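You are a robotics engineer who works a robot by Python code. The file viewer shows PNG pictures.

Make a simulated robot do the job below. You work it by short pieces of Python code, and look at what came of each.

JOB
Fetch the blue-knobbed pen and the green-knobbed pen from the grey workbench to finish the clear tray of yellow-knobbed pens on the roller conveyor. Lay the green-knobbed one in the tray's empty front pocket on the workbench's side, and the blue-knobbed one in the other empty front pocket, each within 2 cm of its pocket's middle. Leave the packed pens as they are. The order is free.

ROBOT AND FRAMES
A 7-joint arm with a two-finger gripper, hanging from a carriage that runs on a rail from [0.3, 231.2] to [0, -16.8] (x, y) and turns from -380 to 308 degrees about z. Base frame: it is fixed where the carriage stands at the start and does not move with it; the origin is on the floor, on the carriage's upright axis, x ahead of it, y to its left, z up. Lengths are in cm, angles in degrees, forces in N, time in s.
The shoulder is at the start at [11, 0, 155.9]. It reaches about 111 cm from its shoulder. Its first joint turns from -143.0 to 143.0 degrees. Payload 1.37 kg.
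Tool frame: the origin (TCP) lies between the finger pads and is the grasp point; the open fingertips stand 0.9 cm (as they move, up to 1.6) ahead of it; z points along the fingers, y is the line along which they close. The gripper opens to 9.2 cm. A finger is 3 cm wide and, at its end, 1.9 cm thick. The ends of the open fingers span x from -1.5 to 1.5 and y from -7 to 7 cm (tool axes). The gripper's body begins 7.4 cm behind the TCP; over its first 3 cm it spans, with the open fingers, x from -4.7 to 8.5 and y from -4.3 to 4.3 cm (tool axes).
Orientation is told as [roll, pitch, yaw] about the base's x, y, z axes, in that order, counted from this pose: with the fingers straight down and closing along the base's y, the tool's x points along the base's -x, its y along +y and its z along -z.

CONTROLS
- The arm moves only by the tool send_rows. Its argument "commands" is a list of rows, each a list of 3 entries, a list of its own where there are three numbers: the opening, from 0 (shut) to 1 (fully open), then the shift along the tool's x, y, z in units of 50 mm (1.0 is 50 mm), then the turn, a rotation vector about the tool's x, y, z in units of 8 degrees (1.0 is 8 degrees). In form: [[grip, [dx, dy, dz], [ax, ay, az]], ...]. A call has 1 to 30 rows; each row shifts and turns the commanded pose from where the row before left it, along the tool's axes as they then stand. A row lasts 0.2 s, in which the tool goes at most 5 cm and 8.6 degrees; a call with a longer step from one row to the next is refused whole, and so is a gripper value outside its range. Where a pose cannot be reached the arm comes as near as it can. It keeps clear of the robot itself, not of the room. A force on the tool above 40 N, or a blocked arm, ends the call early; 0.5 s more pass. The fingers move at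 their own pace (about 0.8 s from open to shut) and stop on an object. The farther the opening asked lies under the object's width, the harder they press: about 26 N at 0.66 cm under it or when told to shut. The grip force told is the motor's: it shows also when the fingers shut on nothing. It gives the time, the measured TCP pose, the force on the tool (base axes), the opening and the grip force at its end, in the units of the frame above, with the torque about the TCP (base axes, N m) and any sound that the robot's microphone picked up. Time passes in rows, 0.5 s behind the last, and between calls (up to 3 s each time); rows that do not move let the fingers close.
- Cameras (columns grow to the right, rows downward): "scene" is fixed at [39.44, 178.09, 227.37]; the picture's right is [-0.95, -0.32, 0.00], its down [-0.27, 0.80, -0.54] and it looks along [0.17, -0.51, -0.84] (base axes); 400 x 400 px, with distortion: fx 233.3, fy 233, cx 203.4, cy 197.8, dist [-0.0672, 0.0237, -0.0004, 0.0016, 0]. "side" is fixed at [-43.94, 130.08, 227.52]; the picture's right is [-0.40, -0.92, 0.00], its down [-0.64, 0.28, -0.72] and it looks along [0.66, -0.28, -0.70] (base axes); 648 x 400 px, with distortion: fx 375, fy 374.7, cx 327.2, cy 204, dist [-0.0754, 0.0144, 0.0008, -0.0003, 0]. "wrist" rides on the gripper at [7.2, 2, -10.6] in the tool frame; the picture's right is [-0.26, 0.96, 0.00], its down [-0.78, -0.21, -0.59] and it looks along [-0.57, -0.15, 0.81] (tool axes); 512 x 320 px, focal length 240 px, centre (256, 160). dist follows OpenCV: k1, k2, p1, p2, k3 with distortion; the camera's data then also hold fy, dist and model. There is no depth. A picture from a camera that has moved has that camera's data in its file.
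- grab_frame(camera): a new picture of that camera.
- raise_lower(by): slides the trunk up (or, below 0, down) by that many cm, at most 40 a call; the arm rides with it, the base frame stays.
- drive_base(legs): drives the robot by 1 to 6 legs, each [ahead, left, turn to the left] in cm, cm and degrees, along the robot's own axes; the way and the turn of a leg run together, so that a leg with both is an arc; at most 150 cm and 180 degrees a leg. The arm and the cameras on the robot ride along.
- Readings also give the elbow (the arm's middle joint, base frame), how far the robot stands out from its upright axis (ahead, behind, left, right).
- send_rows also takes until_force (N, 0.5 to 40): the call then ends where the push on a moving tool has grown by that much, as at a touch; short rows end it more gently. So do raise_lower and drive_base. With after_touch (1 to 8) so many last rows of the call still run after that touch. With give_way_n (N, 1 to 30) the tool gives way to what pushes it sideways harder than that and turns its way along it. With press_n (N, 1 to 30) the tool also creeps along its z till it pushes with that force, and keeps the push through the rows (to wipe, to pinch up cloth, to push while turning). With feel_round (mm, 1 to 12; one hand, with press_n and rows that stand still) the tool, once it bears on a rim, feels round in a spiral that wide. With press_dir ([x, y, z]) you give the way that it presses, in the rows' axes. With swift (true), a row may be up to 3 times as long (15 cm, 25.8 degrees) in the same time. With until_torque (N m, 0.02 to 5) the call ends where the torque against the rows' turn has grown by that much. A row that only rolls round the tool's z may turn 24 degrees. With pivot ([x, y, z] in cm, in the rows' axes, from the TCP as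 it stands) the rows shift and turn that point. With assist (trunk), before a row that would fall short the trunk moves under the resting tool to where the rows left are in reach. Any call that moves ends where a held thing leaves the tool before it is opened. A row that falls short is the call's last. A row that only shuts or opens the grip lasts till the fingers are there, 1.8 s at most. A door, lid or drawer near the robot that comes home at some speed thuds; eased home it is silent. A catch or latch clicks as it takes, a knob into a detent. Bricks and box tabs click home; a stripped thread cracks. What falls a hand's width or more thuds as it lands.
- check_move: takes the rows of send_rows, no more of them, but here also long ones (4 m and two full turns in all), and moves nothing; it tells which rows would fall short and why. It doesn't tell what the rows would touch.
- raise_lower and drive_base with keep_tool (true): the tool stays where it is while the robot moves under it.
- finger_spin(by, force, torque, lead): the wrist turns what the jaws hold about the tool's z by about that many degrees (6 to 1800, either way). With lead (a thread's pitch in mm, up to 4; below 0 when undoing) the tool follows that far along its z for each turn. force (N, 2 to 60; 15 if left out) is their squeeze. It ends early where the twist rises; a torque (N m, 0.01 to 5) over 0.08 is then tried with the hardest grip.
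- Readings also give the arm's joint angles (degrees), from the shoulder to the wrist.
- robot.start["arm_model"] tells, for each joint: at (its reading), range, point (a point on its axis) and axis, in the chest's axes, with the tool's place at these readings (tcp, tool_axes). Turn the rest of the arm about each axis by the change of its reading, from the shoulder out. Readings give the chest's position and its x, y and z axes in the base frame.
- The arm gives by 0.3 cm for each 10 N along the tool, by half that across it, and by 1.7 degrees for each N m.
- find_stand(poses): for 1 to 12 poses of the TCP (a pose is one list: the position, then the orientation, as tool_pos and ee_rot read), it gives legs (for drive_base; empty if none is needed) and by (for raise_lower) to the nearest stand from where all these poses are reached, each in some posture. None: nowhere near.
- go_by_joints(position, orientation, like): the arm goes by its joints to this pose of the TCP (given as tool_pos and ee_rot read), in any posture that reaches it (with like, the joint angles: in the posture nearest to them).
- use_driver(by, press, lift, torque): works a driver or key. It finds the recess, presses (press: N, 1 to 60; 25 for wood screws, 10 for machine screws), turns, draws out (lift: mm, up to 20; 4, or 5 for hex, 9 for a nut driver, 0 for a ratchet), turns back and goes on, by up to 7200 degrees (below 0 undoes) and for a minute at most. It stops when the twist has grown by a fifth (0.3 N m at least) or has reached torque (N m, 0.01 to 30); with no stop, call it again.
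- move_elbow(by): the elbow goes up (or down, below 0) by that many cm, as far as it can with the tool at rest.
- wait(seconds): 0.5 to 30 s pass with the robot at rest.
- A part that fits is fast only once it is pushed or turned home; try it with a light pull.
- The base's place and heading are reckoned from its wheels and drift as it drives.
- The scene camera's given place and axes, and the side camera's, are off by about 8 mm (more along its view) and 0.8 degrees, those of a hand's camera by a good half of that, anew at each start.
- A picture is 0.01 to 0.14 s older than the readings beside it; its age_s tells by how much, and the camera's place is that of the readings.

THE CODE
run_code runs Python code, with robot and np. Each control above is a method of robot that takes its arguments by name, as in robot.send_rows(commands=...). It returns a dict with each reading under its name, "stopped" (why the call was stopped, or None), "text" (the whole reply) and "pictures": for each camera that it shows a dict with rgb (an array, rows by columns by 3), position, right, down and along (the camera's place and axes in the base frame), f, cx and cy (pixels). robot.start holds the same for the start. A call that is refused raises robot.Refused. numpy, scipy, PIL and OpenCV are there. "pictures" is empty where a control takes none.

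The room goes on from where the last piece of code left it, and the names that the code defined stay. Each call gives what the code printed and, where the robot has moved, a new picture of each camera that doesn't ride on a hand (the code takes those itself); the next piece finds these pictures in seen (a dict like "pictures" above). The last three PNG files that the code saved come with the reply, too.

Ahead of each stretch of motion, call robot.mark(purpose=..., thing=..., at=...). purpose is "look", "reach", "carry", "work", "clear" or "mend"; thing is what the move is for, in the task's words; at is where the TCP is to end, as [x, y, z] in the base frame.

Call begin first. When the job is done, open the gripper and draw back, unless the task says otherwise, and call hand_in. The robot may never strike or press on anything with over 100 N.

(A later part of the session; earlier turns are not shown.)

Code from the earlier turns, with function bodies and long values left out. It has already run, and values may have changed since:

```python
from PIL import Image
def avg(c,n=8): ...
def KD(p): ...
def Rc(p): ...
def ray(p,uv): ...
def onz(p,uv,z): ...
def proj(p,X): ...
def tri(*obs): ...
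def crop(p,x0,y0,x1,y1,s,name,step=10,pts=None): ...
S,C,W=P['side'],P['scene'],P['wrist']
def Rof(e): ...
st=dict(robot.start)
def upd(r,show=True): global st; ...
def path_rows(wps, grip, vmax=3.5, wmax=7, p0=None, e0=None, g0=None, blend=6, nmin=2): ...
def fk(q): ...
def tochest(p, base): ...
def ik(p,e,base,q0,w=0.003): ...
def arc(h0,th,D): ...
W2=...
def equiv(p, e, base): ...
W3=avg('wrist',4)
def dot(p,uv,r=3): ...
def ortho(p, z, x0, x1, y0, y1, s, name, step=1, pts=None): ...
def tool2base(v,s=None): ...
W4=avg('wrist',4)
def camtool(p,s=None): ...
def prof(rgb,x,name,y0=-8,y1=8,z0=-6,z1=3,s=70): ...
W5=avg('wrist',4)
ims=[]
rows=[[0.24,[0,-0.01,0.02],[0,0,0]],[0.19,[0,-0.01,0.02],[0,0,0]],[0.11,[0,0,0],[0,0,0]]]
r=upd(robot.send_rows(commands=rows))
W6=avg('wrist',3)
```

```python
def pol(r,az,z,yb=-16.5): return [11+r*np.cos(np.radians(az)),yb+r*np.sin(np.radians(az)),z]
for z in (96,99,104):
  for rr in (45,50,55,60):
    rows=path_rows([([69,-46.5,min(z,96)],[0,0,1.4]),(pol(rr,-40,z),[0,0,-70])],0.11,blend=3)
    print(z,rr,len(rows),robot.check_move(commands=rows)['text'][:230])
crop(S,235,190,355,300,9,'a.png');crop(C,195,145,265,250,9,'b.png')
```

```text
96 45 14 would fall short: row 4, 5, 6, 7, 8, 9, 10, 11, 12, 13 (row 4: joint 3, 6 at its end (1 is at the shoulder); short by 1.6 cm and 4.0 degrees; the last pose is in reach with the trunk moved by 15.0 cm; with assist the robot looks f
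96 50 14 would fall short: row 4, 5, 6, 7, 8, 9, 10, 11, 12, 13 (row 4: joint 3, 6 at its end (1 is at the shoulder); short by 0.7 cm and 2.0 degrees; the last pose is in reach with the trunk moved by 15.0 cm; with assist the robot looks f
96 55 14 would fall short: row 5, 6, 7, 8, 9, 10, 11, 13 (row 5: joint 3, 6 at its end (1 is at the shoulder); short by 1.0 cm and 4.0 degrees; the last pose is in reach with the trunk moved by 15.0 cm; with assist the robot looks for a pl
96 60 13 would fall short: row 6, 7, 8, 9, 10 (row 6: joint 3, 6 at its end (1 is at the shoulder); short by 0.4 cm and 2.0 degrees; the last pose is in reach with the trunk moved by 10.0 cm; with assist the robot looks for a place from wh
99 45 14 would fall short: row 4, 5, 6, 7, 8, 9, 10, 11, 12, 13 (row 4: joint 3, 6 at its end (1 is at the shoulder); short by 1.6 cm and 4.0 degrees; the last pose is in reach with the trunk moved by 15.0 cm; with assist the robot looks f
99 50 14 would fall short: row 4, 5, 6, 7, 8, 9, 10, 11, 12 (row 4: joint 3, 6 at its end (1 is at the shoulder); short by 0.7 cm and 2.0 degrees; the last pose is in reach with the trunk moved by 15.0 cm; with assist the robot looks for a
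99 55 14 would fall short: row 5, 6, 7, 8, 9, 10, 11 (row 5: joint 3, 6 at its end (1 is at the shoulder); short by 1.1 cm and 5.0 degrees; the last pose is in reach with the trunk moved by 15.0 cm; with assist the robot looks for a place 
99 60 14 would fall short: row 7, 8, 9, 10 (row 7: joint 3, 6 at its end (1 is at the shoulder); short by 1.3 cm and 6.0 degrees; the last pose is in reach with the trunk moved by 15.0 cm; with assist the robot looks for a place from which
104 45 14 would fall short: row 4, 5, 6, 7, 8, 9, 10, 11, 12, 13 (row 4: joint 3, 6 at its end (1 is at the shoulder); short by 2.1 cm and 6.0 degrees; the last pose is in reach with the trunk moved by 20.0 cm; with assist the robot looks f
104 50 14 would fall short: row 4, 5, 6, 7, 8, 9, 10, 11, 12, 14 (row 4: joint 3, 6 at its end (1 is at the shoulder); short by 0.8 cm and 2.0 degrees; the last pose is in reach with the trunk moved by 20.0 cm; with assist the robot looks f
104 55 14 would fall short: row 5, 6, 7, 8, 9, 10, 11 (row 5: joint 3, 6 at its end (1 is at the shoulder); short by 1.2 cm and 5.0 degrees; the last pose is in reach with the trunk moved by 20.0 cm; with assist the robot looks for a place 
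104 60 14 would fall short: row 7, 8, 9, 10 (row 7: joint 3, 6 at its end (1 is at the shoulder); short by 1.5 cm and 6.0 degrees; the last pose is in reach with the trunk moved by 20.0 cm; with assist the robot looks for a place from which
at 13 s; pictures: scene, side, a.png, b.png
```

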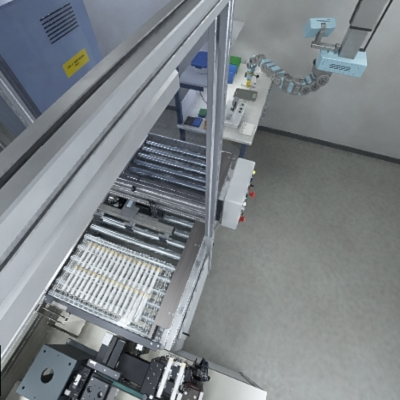

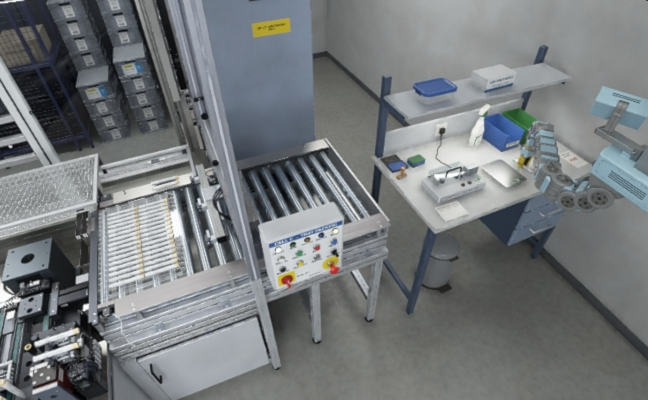

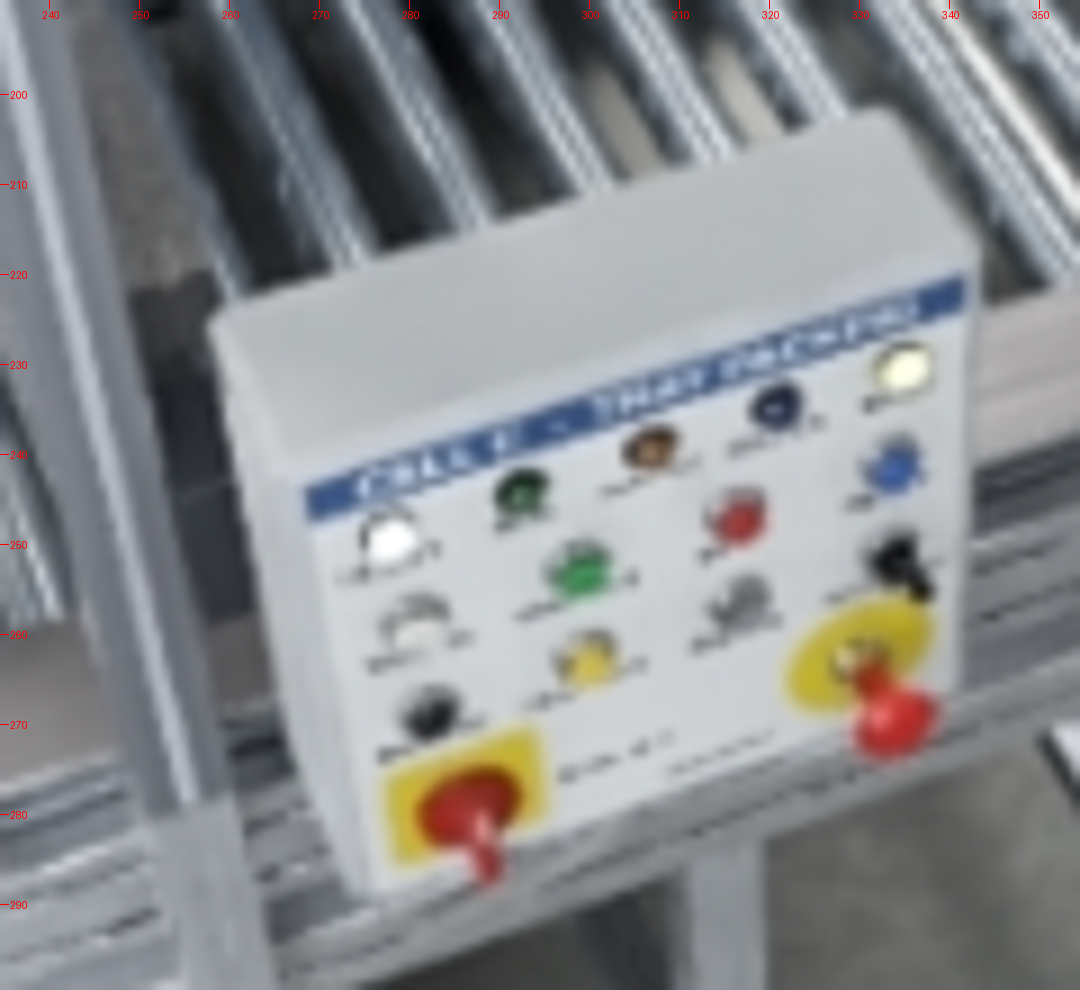

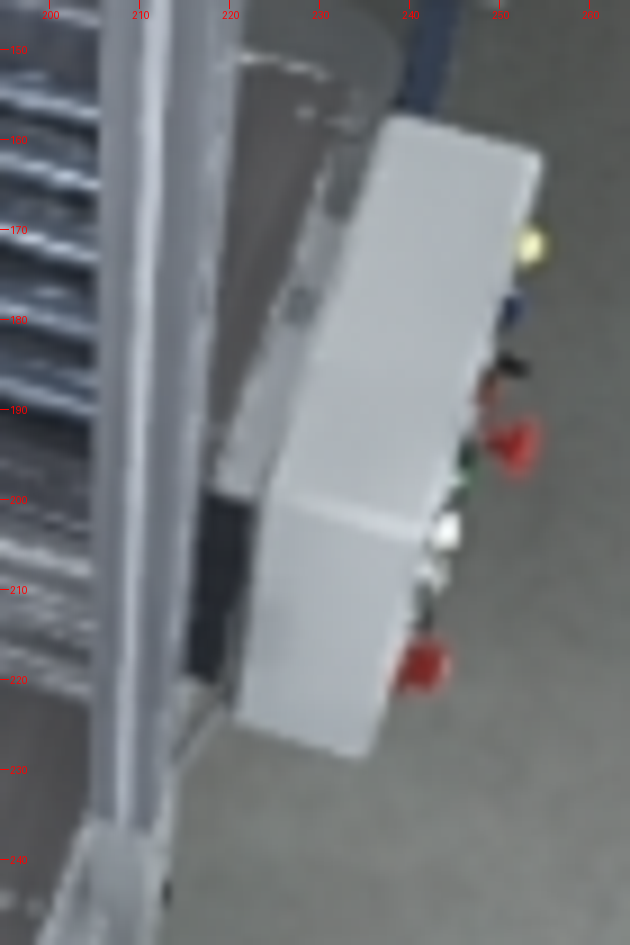

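```python
L={'box top front +y':((266,241),(241.5,204)),'box top front -y':((343,217),(254.7,162)),'box top back +y':((258,225),(224.5,199)),'box bottom front':((275,289),(234.7,228.5)),
'fixture knob1':((76,330.5),(171,360)),'fixture knob2':((75,345),(183,366)),'sealer handle':((455,168.5),(233.5,104)),
'pusher end':((221,238),(173,230.5)),'plate hole':((27,257.7),(47,375))}
for k,(a,b) in L.items(): print(k,tri((S,a),(C,b)))
def onx(p,uv,x):
    o,d=ray(p,uv); return o+d*(x-o[0])/d[0]
def ony(p,uv,y):
    o,d=ray(p,uv); return o+d*(y-o[1])/d[1]
for uv in [(0,380),(90,228),(178,90),(178,72),(0,320),(0,210),(0,185)]: print(uv,onx(C,uv,57),ony(C,uv,124))
for uv in [(204.5,235),(213,235),(205,150),(221,150),(208,20),(234,10)]: print('post',uv,ony(C,uv,124))
for uv in [(251,280),(260,278),(233,190),(241,190),(170,0),(200,0)]: print('post side',uv,onx(S,uv,55))
crop(C,100,300,300,400,6,'a.png',step=20)
for z in (104,108):
    rows=path_rows([([69.1,-46.5,95.5],[0,0,1.4]),([68.6,-46.5,z],[0,0,-99])],0.11,blend=2)
    print(z,len(rows),robot.check_move(commands=rows)['text'][:230])
```

```text
box top front +y (array([ 40.59, 116.23, 129.52]), [0.44, 0.44])
box top front -y (array([ 40.12,  87.52, 129.92]), [0.35, 0.35])
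box top back +y (array([ 49.12, 116.48, 129.58]), [0.76, 0.76])
box bottom front (array([ 40.62, 115.85, 100.15]), [0.73, 0.73])
fixture knob1 (array([ 50.92, 189.64, 101.26]), [0.97, 0.97])
fixture knob2 (array([ 45.  , 189.96, 101.02]), [0.9, 0.9])
sealer handle (array([ 70.31,   7.4 , 105.72]), [1.09, 1.09])
pusher end (array([ 74.38, 129.88, 101.86]), [1.04, 1.04])
plate hole (array([103.55, 215.57,  95.57]), [1.5, 1.5])
(0, 380) [ 57.   187.43 199.94] [-62.22 124.   386.16]
(90, 228) [ 57.   170.88 201.  ] [171.18 124.    29.54]
(178, 90) [ 57.   141.2  201.98] [ 65.19 124.   190.13]
(178, 72) [ 57.  140.5 205.1] [ 64.71 124.   195.33]
(0, 320) [ 57.   182.42 205.02] [-179.79  124.    506.39]
(0, 210) [ 57.   175.05 212.43] [351.96 124.   -38.53]
(0, 185) [ 57.   173.65 213.87] [253.35 124.    62.92]
post (204.5, 235) [ 57.06 124.    97.95]
post (213, 235) [ 51.86 124.   101.75]
post (205, 150) [ 57.18 124.   169.32]
post (221, 150) [ 51.6  124.   171.15]
post (208, 20) [ 56.79 124.   207.87]
post (234, 10) [ 51.45 124.   210.18]
post side (251, 280) [ 55.   123.68  90.39]
post side (260, 278) [ 55.   119.7   89.66]
post side (233, 190) [ 55.   122.26 142.73]
post side (241, 190) [ 55.   119.64 141.79]
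post side (170, 0) [ 55.   126.76 203.24]
post side (200, 0) [ 55.   120.09 202.35]
104 18 every row is in reach
108 18 every row is in reach
at 13 s; pictures: scene, side, a.png
```

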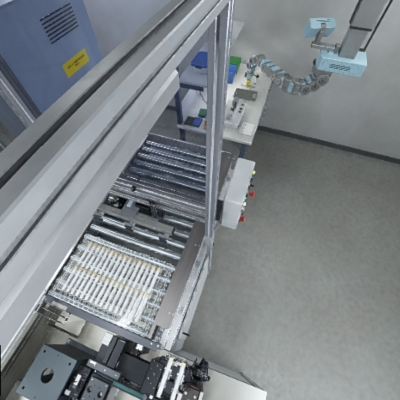

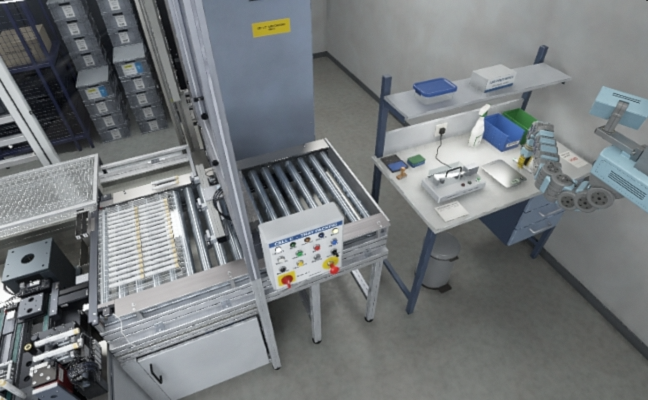

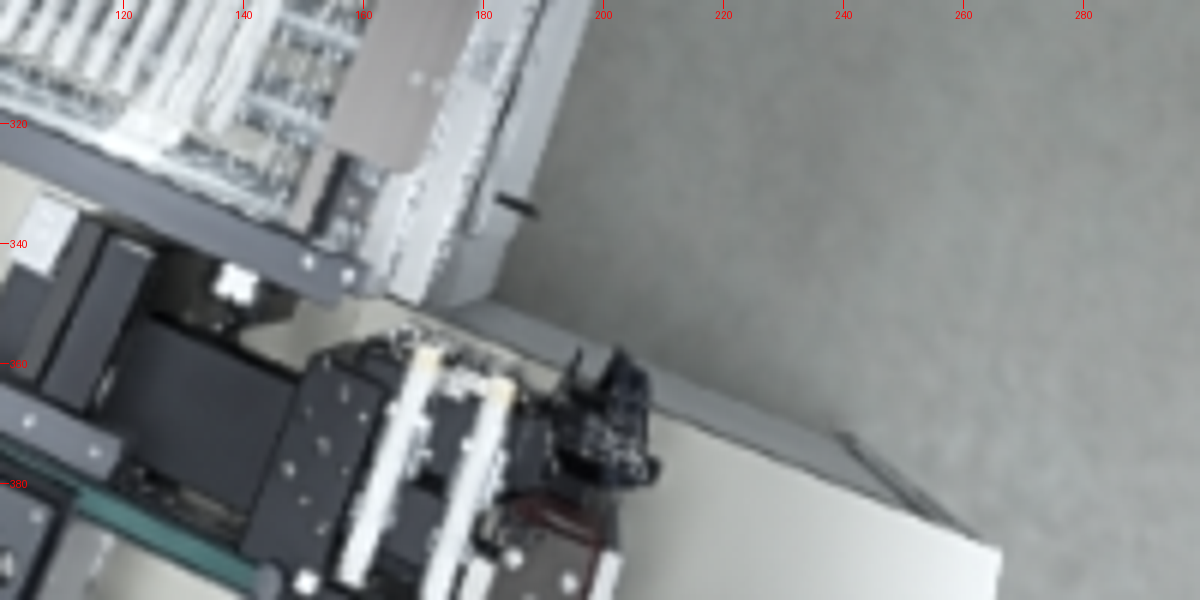

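```python
L={'screw a':((48,366),(185.3,392.7)),'screw b':((47.7,377.7),(194,396.7)),'red corner':((65,372),(202,386)),'white bar':((57,382),(201.5,392)),'black thing':((85,385),(207,377)),'black2':((98,360),(202,358))}
for k,(a,b) in L.items(): print(k,tri((S,a),(C,b)))
for z in (75,90,105,120): print(z,onz(C,(266,391),z),onz(S,(53,396),z),onz(S,(0,400),z),onz(S,(5,362),z),onz(S,(108,342),z))
crop(S,0,300,130,400,10,'a.png')
p=robot.grab_frame(camera='side')['pictures']['side'];crop(p,500,60,648,240,6,'b.png')
p2=robot.grab_frame(camera='scene')['pictures']['scene'];crop(p2,240,0,400,110,7,'c.png')
```

```text
screw a (array([ 40.53, 198.9 , 100.54]), [1.07, 1.07])
screw b (array([ 36.51, 199.07,  99.82]), [1.05, 1.05])
red corner (array([ 34.99, 193.4 , 101.49]), [0.12, 0.12])
white bar (array([ 34.05, 196.41,  99.12]), [0.86, 0.86])
black thing (array([ 33.37, 190.8 ,  91.82]), [0.44, 0.44])
black2 (array([ 38.13, 184.02,  97.15]), [0.42, 0.42])
75 [  1.94 187.96  75.  ] [ 42.83 211.02  75.  ] [ 48.99 231.49  75.  ] [ 65.8  232.03  75.  ] [ 58.81 189.38  75.  ]
90 [  5.63 186.98  90.  ] [ 34.3  203.06  90.  ] [ 39.85 221.51  90.  ] [ 55.   222.01  90.  ] [ 48.7  183.55  90.  ]
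105 [  9.32 186.01 105.  ] [ 25.76 195.1  105.  ] [ 30.71 211.54 105.  ] [ 44.21 211.98 105.  ] [ 38.6  177.71 105.  ]
120 [ 13.01 185.04 120.  ] [ 17.23 187.14 120.  ] [ 21.57 201.57 120.  ] [ 33.42 201.95 120.  ] [ 28.49 171.88 120.  ]
at 13 s; pictures: a.png, b.png, c.png
```

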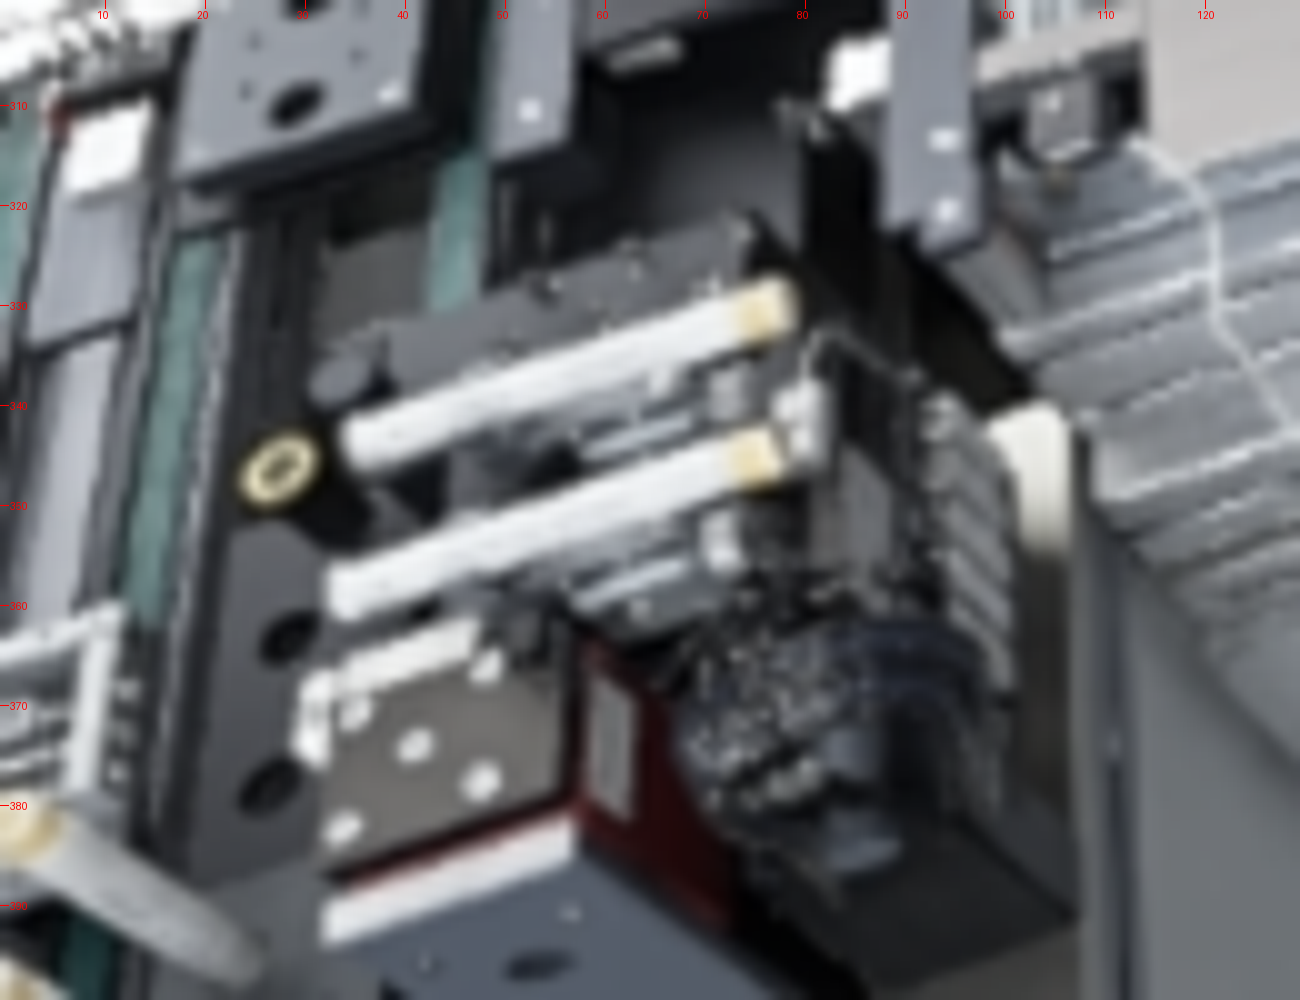

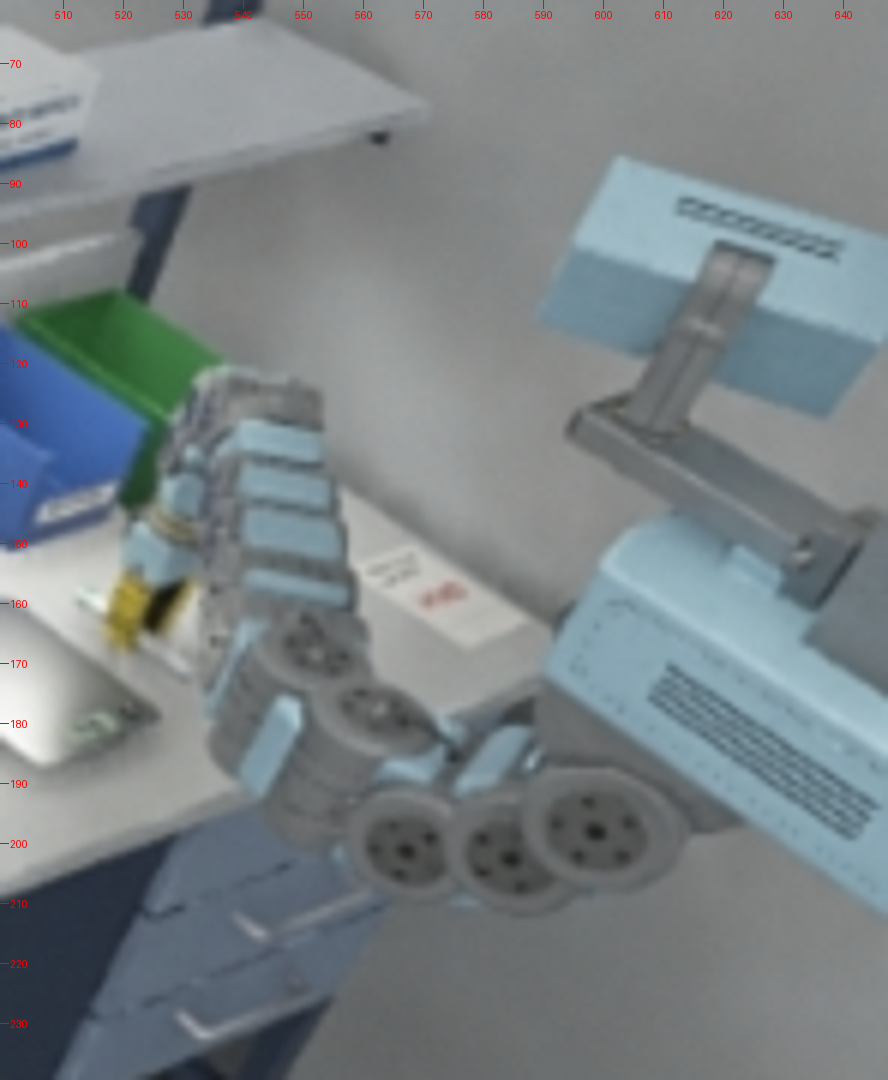

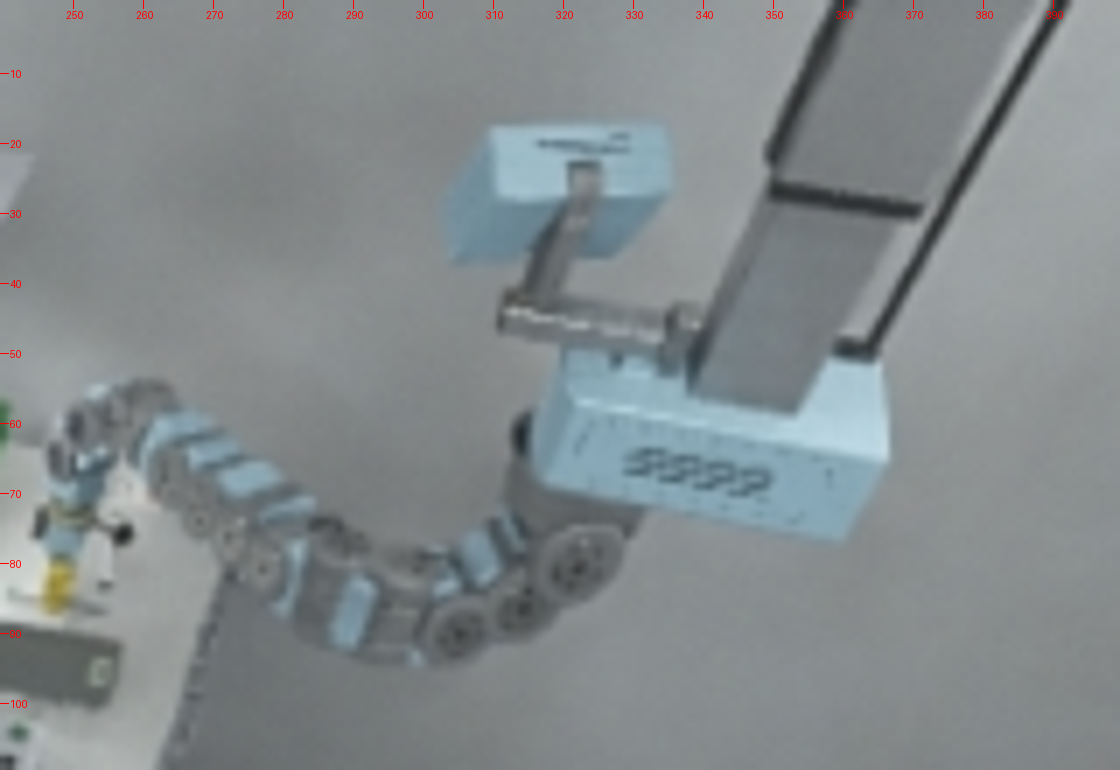

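```python
for cz in (138,141,144):
    d=cz-129.65
    for rr in (61,63,65,66,67):
        rows=path_rows([([69.1,-46.5,95.5],[0,0,1.4]),([68.8,-46.5,99.5],[0,0,-90]),(pol(rr,-27,91.5-d),[0,0,-90])],0.11,blend=.5,wmax=8)
        print(cz,rr,len(rows),robot.check_move(commands=rows)['text'][:130])
```

```text
138 61 20 every row is in reach
138 63 20 every row is in reach
138 65 19 every row is in reach
138 66 19 every row is in reach
138 67 20 every row is in reach
141 61 20 every row is in reach
141 63 20 every row is in reach
141 65 20 every row is in reach
141 66 20 every row is in reach
141 67 20 every row is in reach
144 61 21 every row is in reach
144 63 21 every row is in reach
144 65 21 every row is in reach
144 66 21 every row is in reach
144 67 21 every row is in reach
at 13 s; pictures: scene, side
```

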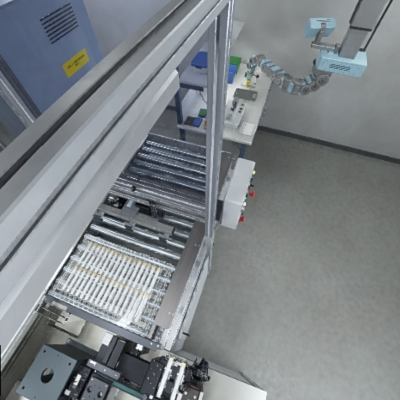

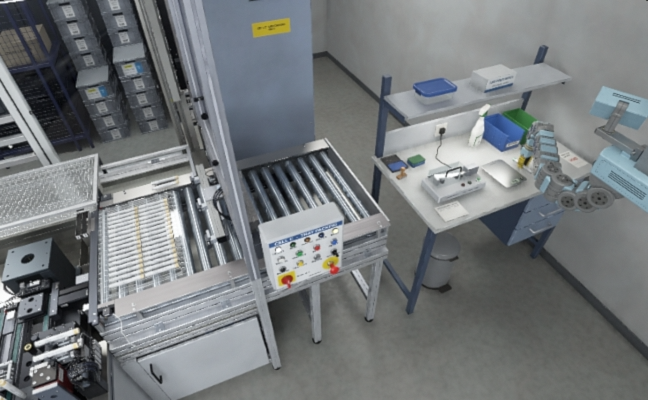

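```python
robot.mark(purpose='carry',thing='green-knobbed pen',at=[72.6,158.3,93.5])
rows=path_rows([([69.1,-46.5,95],[0,0,1.4]),([68.3,-46.3,98],[0,0,-50])],0.11,blend=1.5,vmax=2.5)
r=upd(robot.send_rows(commands=rows))
if not r['stopped'] and st['finger_gap']>1.3:
    r=upd(robot.raise_lower(by=13.3))
W7=avg('wrist',3);crop(W7,0,0,512,320,3,'a.png',step=20)
def clear(stops,circ):
    boxes={'post':(51.5,57.5,119.5,126),'box':(38.5,50,87,117),'estop':(34.5,40,90,113),'glass':(55,140,119,126)}
    out={k:1e9 for k in boxes};tr=[]
    for a,b in zip(stops,stops[1:]):
        for t in np.linspace(0,1,41):
            y,h=np.array(a)*(1-t)+np.array(b)*t;c,s=np.cos(np.radians(h)),np.sin(np.radians(h))
            for cx,cy,rr in circ:
                X,Y=c*cx-s*cy,y+s*cx+c*cy
                for k,(x0,x1,y0,y1) in boxes.items(): out[k]=min(out[k],round(float(np.hypot(max(x0-X,0,X-x1),max(y0-Y,0,Y-y1))-rr),1))
        tr.append((round(X),round(Y)))
    return out,tr
circ=[(11,0,10),(22,5,7),(33,6.5,7),(43,0,7),(52.7,-14.7,7),(62,-24,7),(68.3,-29.8,9.5)]
for s in ([(-16.5,0),(60,-60),(160,-60),(208,-30),(178,10)],[(-16.5,0),(60,-60),(165,-60),(210,-27),(178,10)],[(-16.5,0),(60,-60),(170,-60),(206,-40),(203,-20),(178,10)],[(-16.5,0),(60,-60),(165,-60),(212,-34),(178,10)]):
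    print(s,clear(s,circ))
```

```text
clock: 16.0
tool_pos: [68.1, -46.16, 97.97]
ee_rot: [0.2, 0.2, -50.2]
contact_force: [0.4, 0.5, 0.1]
torque: [-0.01, 0.01, -0.02]
finger_gap: 1.45
finger_force: 13.9
joint angles: [-23.2, 32.0, 33.7, 2.3, -5.4, -34.0, 5.1]
elbow: [52.47, -29.94, 124.64]
joints allow a turn about the tool's z of: [160.0, -180.0]
trunk travel left (down, up): [-21.3, 36.8]
robot x, y, heading: [0.14, -16.72, -0.0]
stands out: [75.1, 14.0, 13.8, 36.7]
chest position: [-0.03, -16.5, 129.65]
chest axes: [[1.0, -0.0015, 0.0], [0.0015, 1.0, 0.0], [0.0, 0.0, 1.0]]
clock: 18.1
tool_pos: [68.16, -46.05, 111.2]
ee_rot: [0.4, 0.3, -50.1]
contact_force: [-1.1, 0.3, -0.2]
torque: [-0.03, -0.03, 0.0]
finger_gap: 1.45
finger_force: 13.9
joint angles: [-23.8, 32.4, 34.0, 2.0, -6.4, -33.7, 4.9]
elbow: [51.75, -30.46, 138.08]
trunk travel left (down, up): [-34.6, 23.5]
robot x, y, heading: [0.14, -16.72, -0.0]
stands out: [75.1, 14.0, 14.1, 36.5]
chest position: [-0.01, -16.37, 142.5]
chest axes: [[1.0, -0.0016, 0.0001], [0.0016, 1.0, 0.0], [-0.0001, 0.0, 1.0]]
[(-16.5, 0), (60, -60), (160, -60), (208, -30), (178, 10)] ({'post': 6.5, 'box': -0.9, 'estop': -2.4, 'glass': 9.6}, [(8, -14), (8, 86), (44, 148), (72, 161)])
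[(-16.5, 0), (60, -60), (165, -60), (210, -27), (178, 10)] ({'post': 6.2, 'box': -0.5, 'estop': -1.7, 'glass': 9.2}, [(8, -14), (8, 91), (47, 152), (72, 161)])
[(-16.5, 0), (60, -60), (170, -60), (206, -40), (203, -20), (178, 10)] ({'post': 10.2, 'box': 5.5, 'estop': 3.9, 'glass': 11.9}, [(8, -14), (8, 96), (33, 139), (54, 152), (72, 161)])
[(-16.5, 0), (60, -60), (165, -60), (212, -34), (178, 10)] ({'post': 10.7, 'box': 3.2, 'estop': 1.5, 'glass': 13.8}, [(8, -14), (8, 91), (40, 149), (72, 161)])
at 18 s; pictures: scene, side, a.png
```

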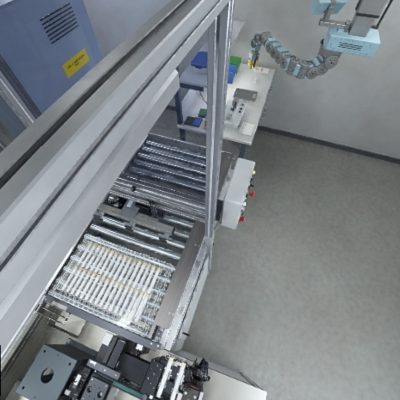

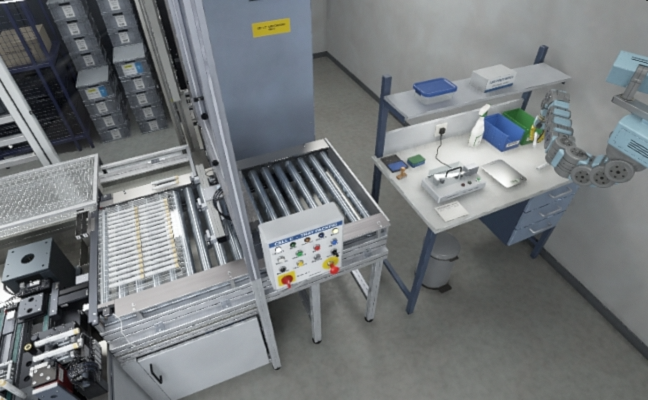

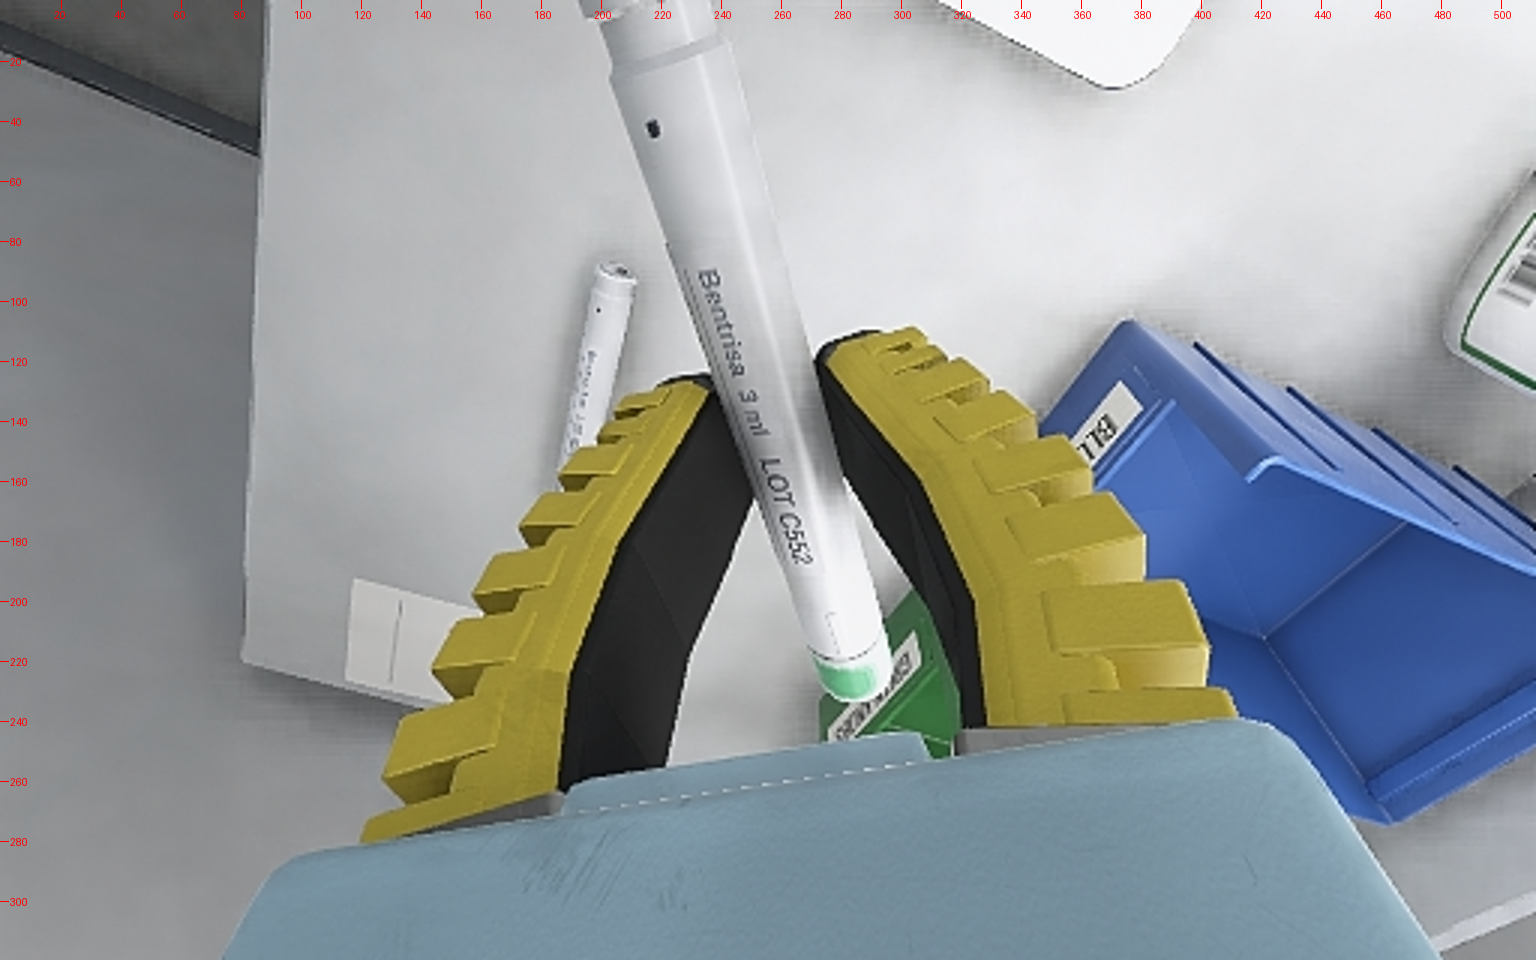

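```python
res=[]
for h1 in (-60,-65):
  for y3 in (210,214,218,222):
    for h3 in (-55,-50,-45):
        s=[(-16.5,0),(75,h1),(y3,h3),(179,10)];c,tr=clear(s,circ);res.append((min(c.values()),s,c,tr))
for y2 in (185,195):
  for y3 in (208,212):
    for h3 in (-40,-33):
        s=[(-16.5,0),(70,-62),(y2,-57),(y3,h3),(179,10)];c,tr=clear(s,circ);res.append((min(c.values()),s,c,tr))
for x in sorted(res,key=lambda t:-t[0])[:14]: print(x)
```

```text
(5.7, [(-16.5, 0), (75, -65), (222, -55), (179, 10)], {'post': 10.8, 'box': 9.6, 'estop': 5.7, 'glass': 11.5}, [(2, 1), (15, 149), (72, 162)])
(5.6, [(-16.5, 0), (75, -65), (214, -55), (179, 10)], {'post': 6.4, 'box': 9.5, 'estop': 5.6, 'glass': 7.5}, [(2, 1), (15, 141), (72, 162)])
(5.6, [(-16.5, 0), (75, -65), (218, -55), (179, 10)], {'post': 8.6, 'box': 9.5, 'estop': 5.6, 'glass': 9.5}, [(2, 1), (15, 145), (72, 162)])
(5.1, [(-16.5, 0), (70, -62), (195, -57), (208, -40), (179, 10)], {'post': 7.9, 'box': 9.0, 'estop': 5.1, 'glass': 8.8}, [(6, -4), (12, 121), (33, 141), (72, 162)])
(5.1, [(-16.5, 0), (70, -62), (195, -57), (208, -33), (179, 10)], {'post': 11.3, 'box': 9.0, 'estop': 5.1, 'glass': 12.0}, [(6, -4), (12, 121), (41, 146), (72, 162)])
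(5.1, [(-16.5, 0), (70, -62), (195, -57), (212, -40), (179, 10)], {'post': 10.8, 'box': 9.0, 'estop': 5.1, 'glass': 11.5}, [(6, -4), (12, 121), (33, 145), (72, 162)])
(5.1, [(-16.5, 0), (70, -62), (195, -57), (212, -33), (179, 10)], {'post': 13.7, 'box': 9.0, 'estop': 5.1, 'glass': 15.0}, [(6, -4), (12, 121), (41, 150), (72, 162)])
(5.0, [(-16.5, 0), (70, -62), (185, -57), (208, -40), (179, 10)], {'post': 7.9, 'box': 8.2, 'estop': 5.0, 'glass': 8.8}, [(6, -4), (12, 111), (33, 141), (72, 162)])
(5.0, [(-16.5, 0), (70, -62), (185, -57), (208, -33), (179, 10)], {'post': 10.3, 'box': 5.7, 'estop': 5.0, 'glass': 12.0}, [(6, -4), (12, 111), (41, 146), (72, 162)])
(5.0, [(-16.5, 0), (70, -62), (185, -57), (212, -40), (179, 10)], {'post': 10.8, 'box': 8.9, 'estop': 5.0, 'glass': 11.5}, [(6, -4), (12, 111), (33, 145), (72, 162)])
(5.0, [(-16.5, 0), (70, -62), (185, -57), (212, -33), (179, 10)], {'post': 12.1, 'box': 6.8, 'estop': 5.0, 'glass': 15.0}, [(6, -4), (12, 111), (41, 150), (72, 162)])
(4.4, [(-16.5, 0), (75, -60), (222, -55), (179, 10)], {'post': 10.8, 'box': 8.3, 'estop': 4.4, 'glass': 11.5}, [(8, 1), (15, 149), (72, 162)])
(4.4, [(-16.5, 0), (75, -65), (222, -50), (179, 10)], {'post': 12.8, 'box': 8.2, 'estop': 4.4, 'glass': 13.3}, [(2, 1), (21, 151), (72, 162)])
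(4.3, [(-16.5, 0), (75, -60), (214, -55), (179, 10)], {'post': 6.4, 'box': 8.2, 'estop': 4.3, 'glass': 7.5}, [(8, 1), (15, 141), (72, 162)])
at 18 s; pictures: none, as the robot has not moved
```

```python
def legs_to(stops):
    y,h=st['robot x, y, heading'][1:];L=[]
    for y2,h2 in stops: L.append(arc(h,h2-h,y2-y));y,h=y2,h2
    return L
L=legs_to([(22,-30)]);print(L)
r=upd(robot.drive_base(legs=L))
```

```text
[[-10.136872295583064, 37.831322436953364, -30.0]]
clock: 20.6
tool_pos: [43.99, -37.56, 111.14]
ee_rot: [0.3, 0.5, -80.5]
contact_force: [-0.8, 0.2, -0.4]
torque: [0.01, 0.01, 0.02]
finger_gap: 1.45
finger_force: 14.2
joint angles: [-23.4, 32.1, 33.7, 2.2, -5.8, -33.9, 5.1]
elbow: [38.14, -15.82, 138.49]
trunk travel left (down, up): [-34.6, 23.5]
robot x, y, heading: [0.19, 22.32, -30.6]
stands out: [75.2, 14.0, 13.9, 36.6]
chest position: [-0.03, 22.4, 142.87]
chest axes: [[0.8627, -0.5058, 0.0001], [0.5058, 0.8627, 0.0], [-0.0001, 0.0001, 1.0]]
at 21 s; pictures: scene, side
```

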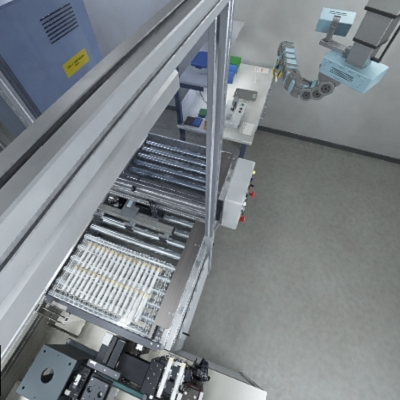

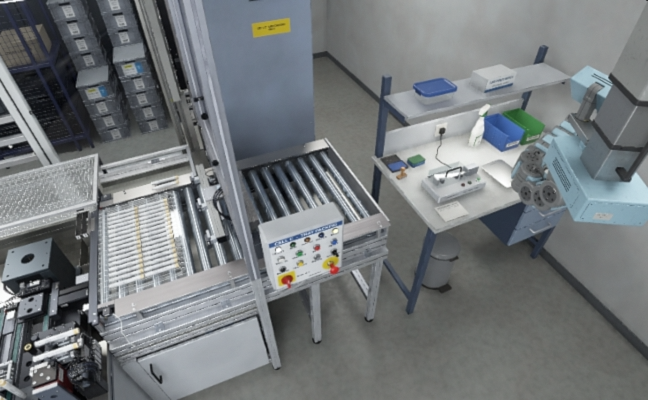

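```python
L=legs_to([(72,-64),(195,-59),(209,-33)]);print(L)
r=upd(robot.drive_base(legs=L))
W8=avg('wrist',3);crop(W8,0,0,512,320,3,'a.png',step=20)
```

```text
[[-37.03268470944439, 34.17277790184669, -33.4], [-108.12881192448177, 58.709154729529956, 5.0], [-10.157686678804707, 9.809164003729054, 26.0]]
clock: 30.8
tool_pos: [42.16, 146.43, 111.26]
ee_rot: [0.2, 0.3, -82.4]
contact_force: [-1.2, -0.4, -0.5]
torque: [-0.04, 0.02, -0.02]
finger_gap: 1.45
finger_force: 14.0
joint angles: [-23.3, 32.1, 33.7, 2.2, -5.8, -33.9, 5.1]
elbow: [37.19, 168.29, 138.23]
trunk travel left (down, up): [-34.6, 23.5]
robot x, y, heading: [0.37, 207.66, -32.4]
stands out: [75.1, 14.0, 13.9, 36.6]
chest position: [0.31, 207.8, 142.92]
chest axes: [[0.8457, -0.5336, 0.0], [0.5336, 0.8457, 0.0], [0.0, 0.0, 1.0]]
at 31 s; pictures: scene, side, a.png
```

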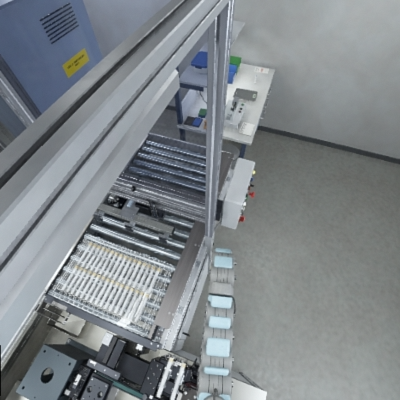

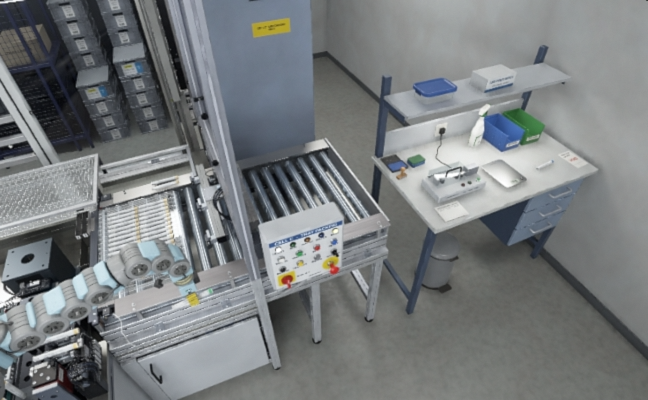

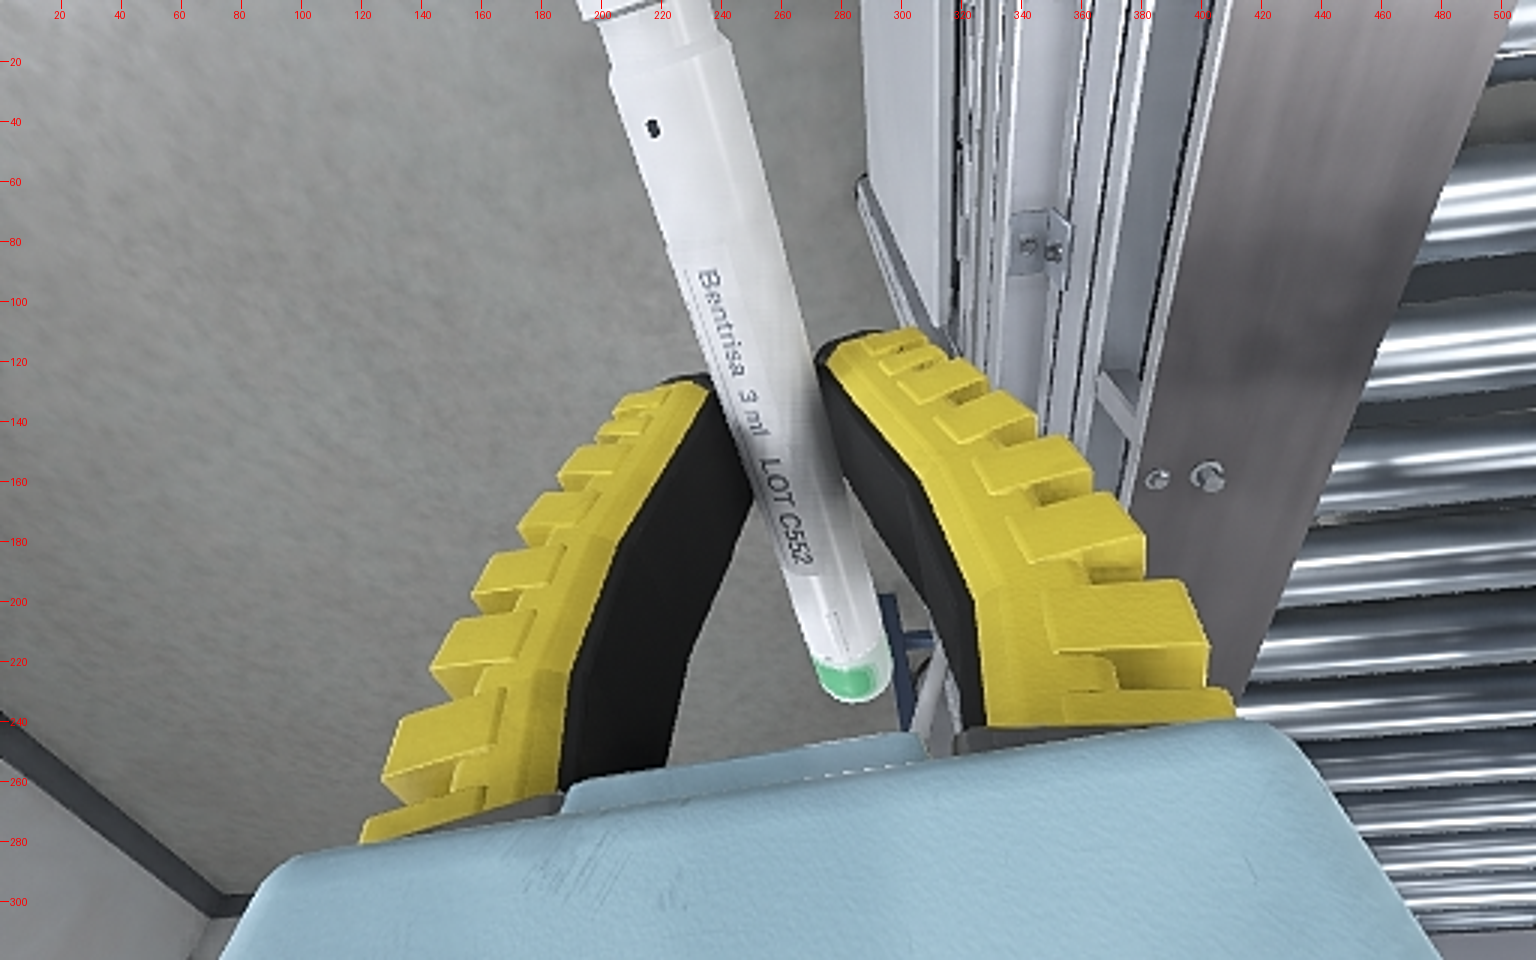

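```python
print(onz(W8,(402,158),94),tri((W8,(402,158)),(S,(229,272.5))),proj(S,st['tool_pos']))
L=legs_to([(178,10)]);print(L)
r=upd(robot.drive_base(legs=L))
W9=avg('wrist',4);crop(W9,0,0,512,320,3,'a.png',step=20)
ortho(W9,92.2,60,90,143,178,36,'b.png');
```

```text
[ 61.15 131.45  94.  ] (array([ 60.69, 131.58,  93.78]), [0.51, 0.51]) [[190.88 294.83]]
[[5.894574814375701, -29.76977819028948, 42.4]]
clock: 33.4
tool_pos: [72.76, 161.59, 111.09]
ee_rot: [0.3, 0.4, -39.4]
contact_force: [0.2, -0.6, 0.0]
torque: [-0.04, 0.0, -0.03]
finger_gap: 1.45
finger_force: 14.2
joint angles: [-23.4, 32.1, 33.7, 2.2, -5.8, -33.8, 5.1]
elbow: [53.62, 174.32, 138.14]
trunk travel left (down, up): [-34.6, 23.5]
robot x, y, heading: [0.43, 178.02, 10.8]
stands out: [75.1, 14.0, 13.9, 36.6]
chest position: [0.21, 177.82, 142.88]
chest axes: [[0.9824, 0.1866, 0.0], [-0.1866, 0.9824, 0.0], [0.0, -0.0001, 1.0]]
at 33 s; pictures: scene, side, a.png, b.png
```

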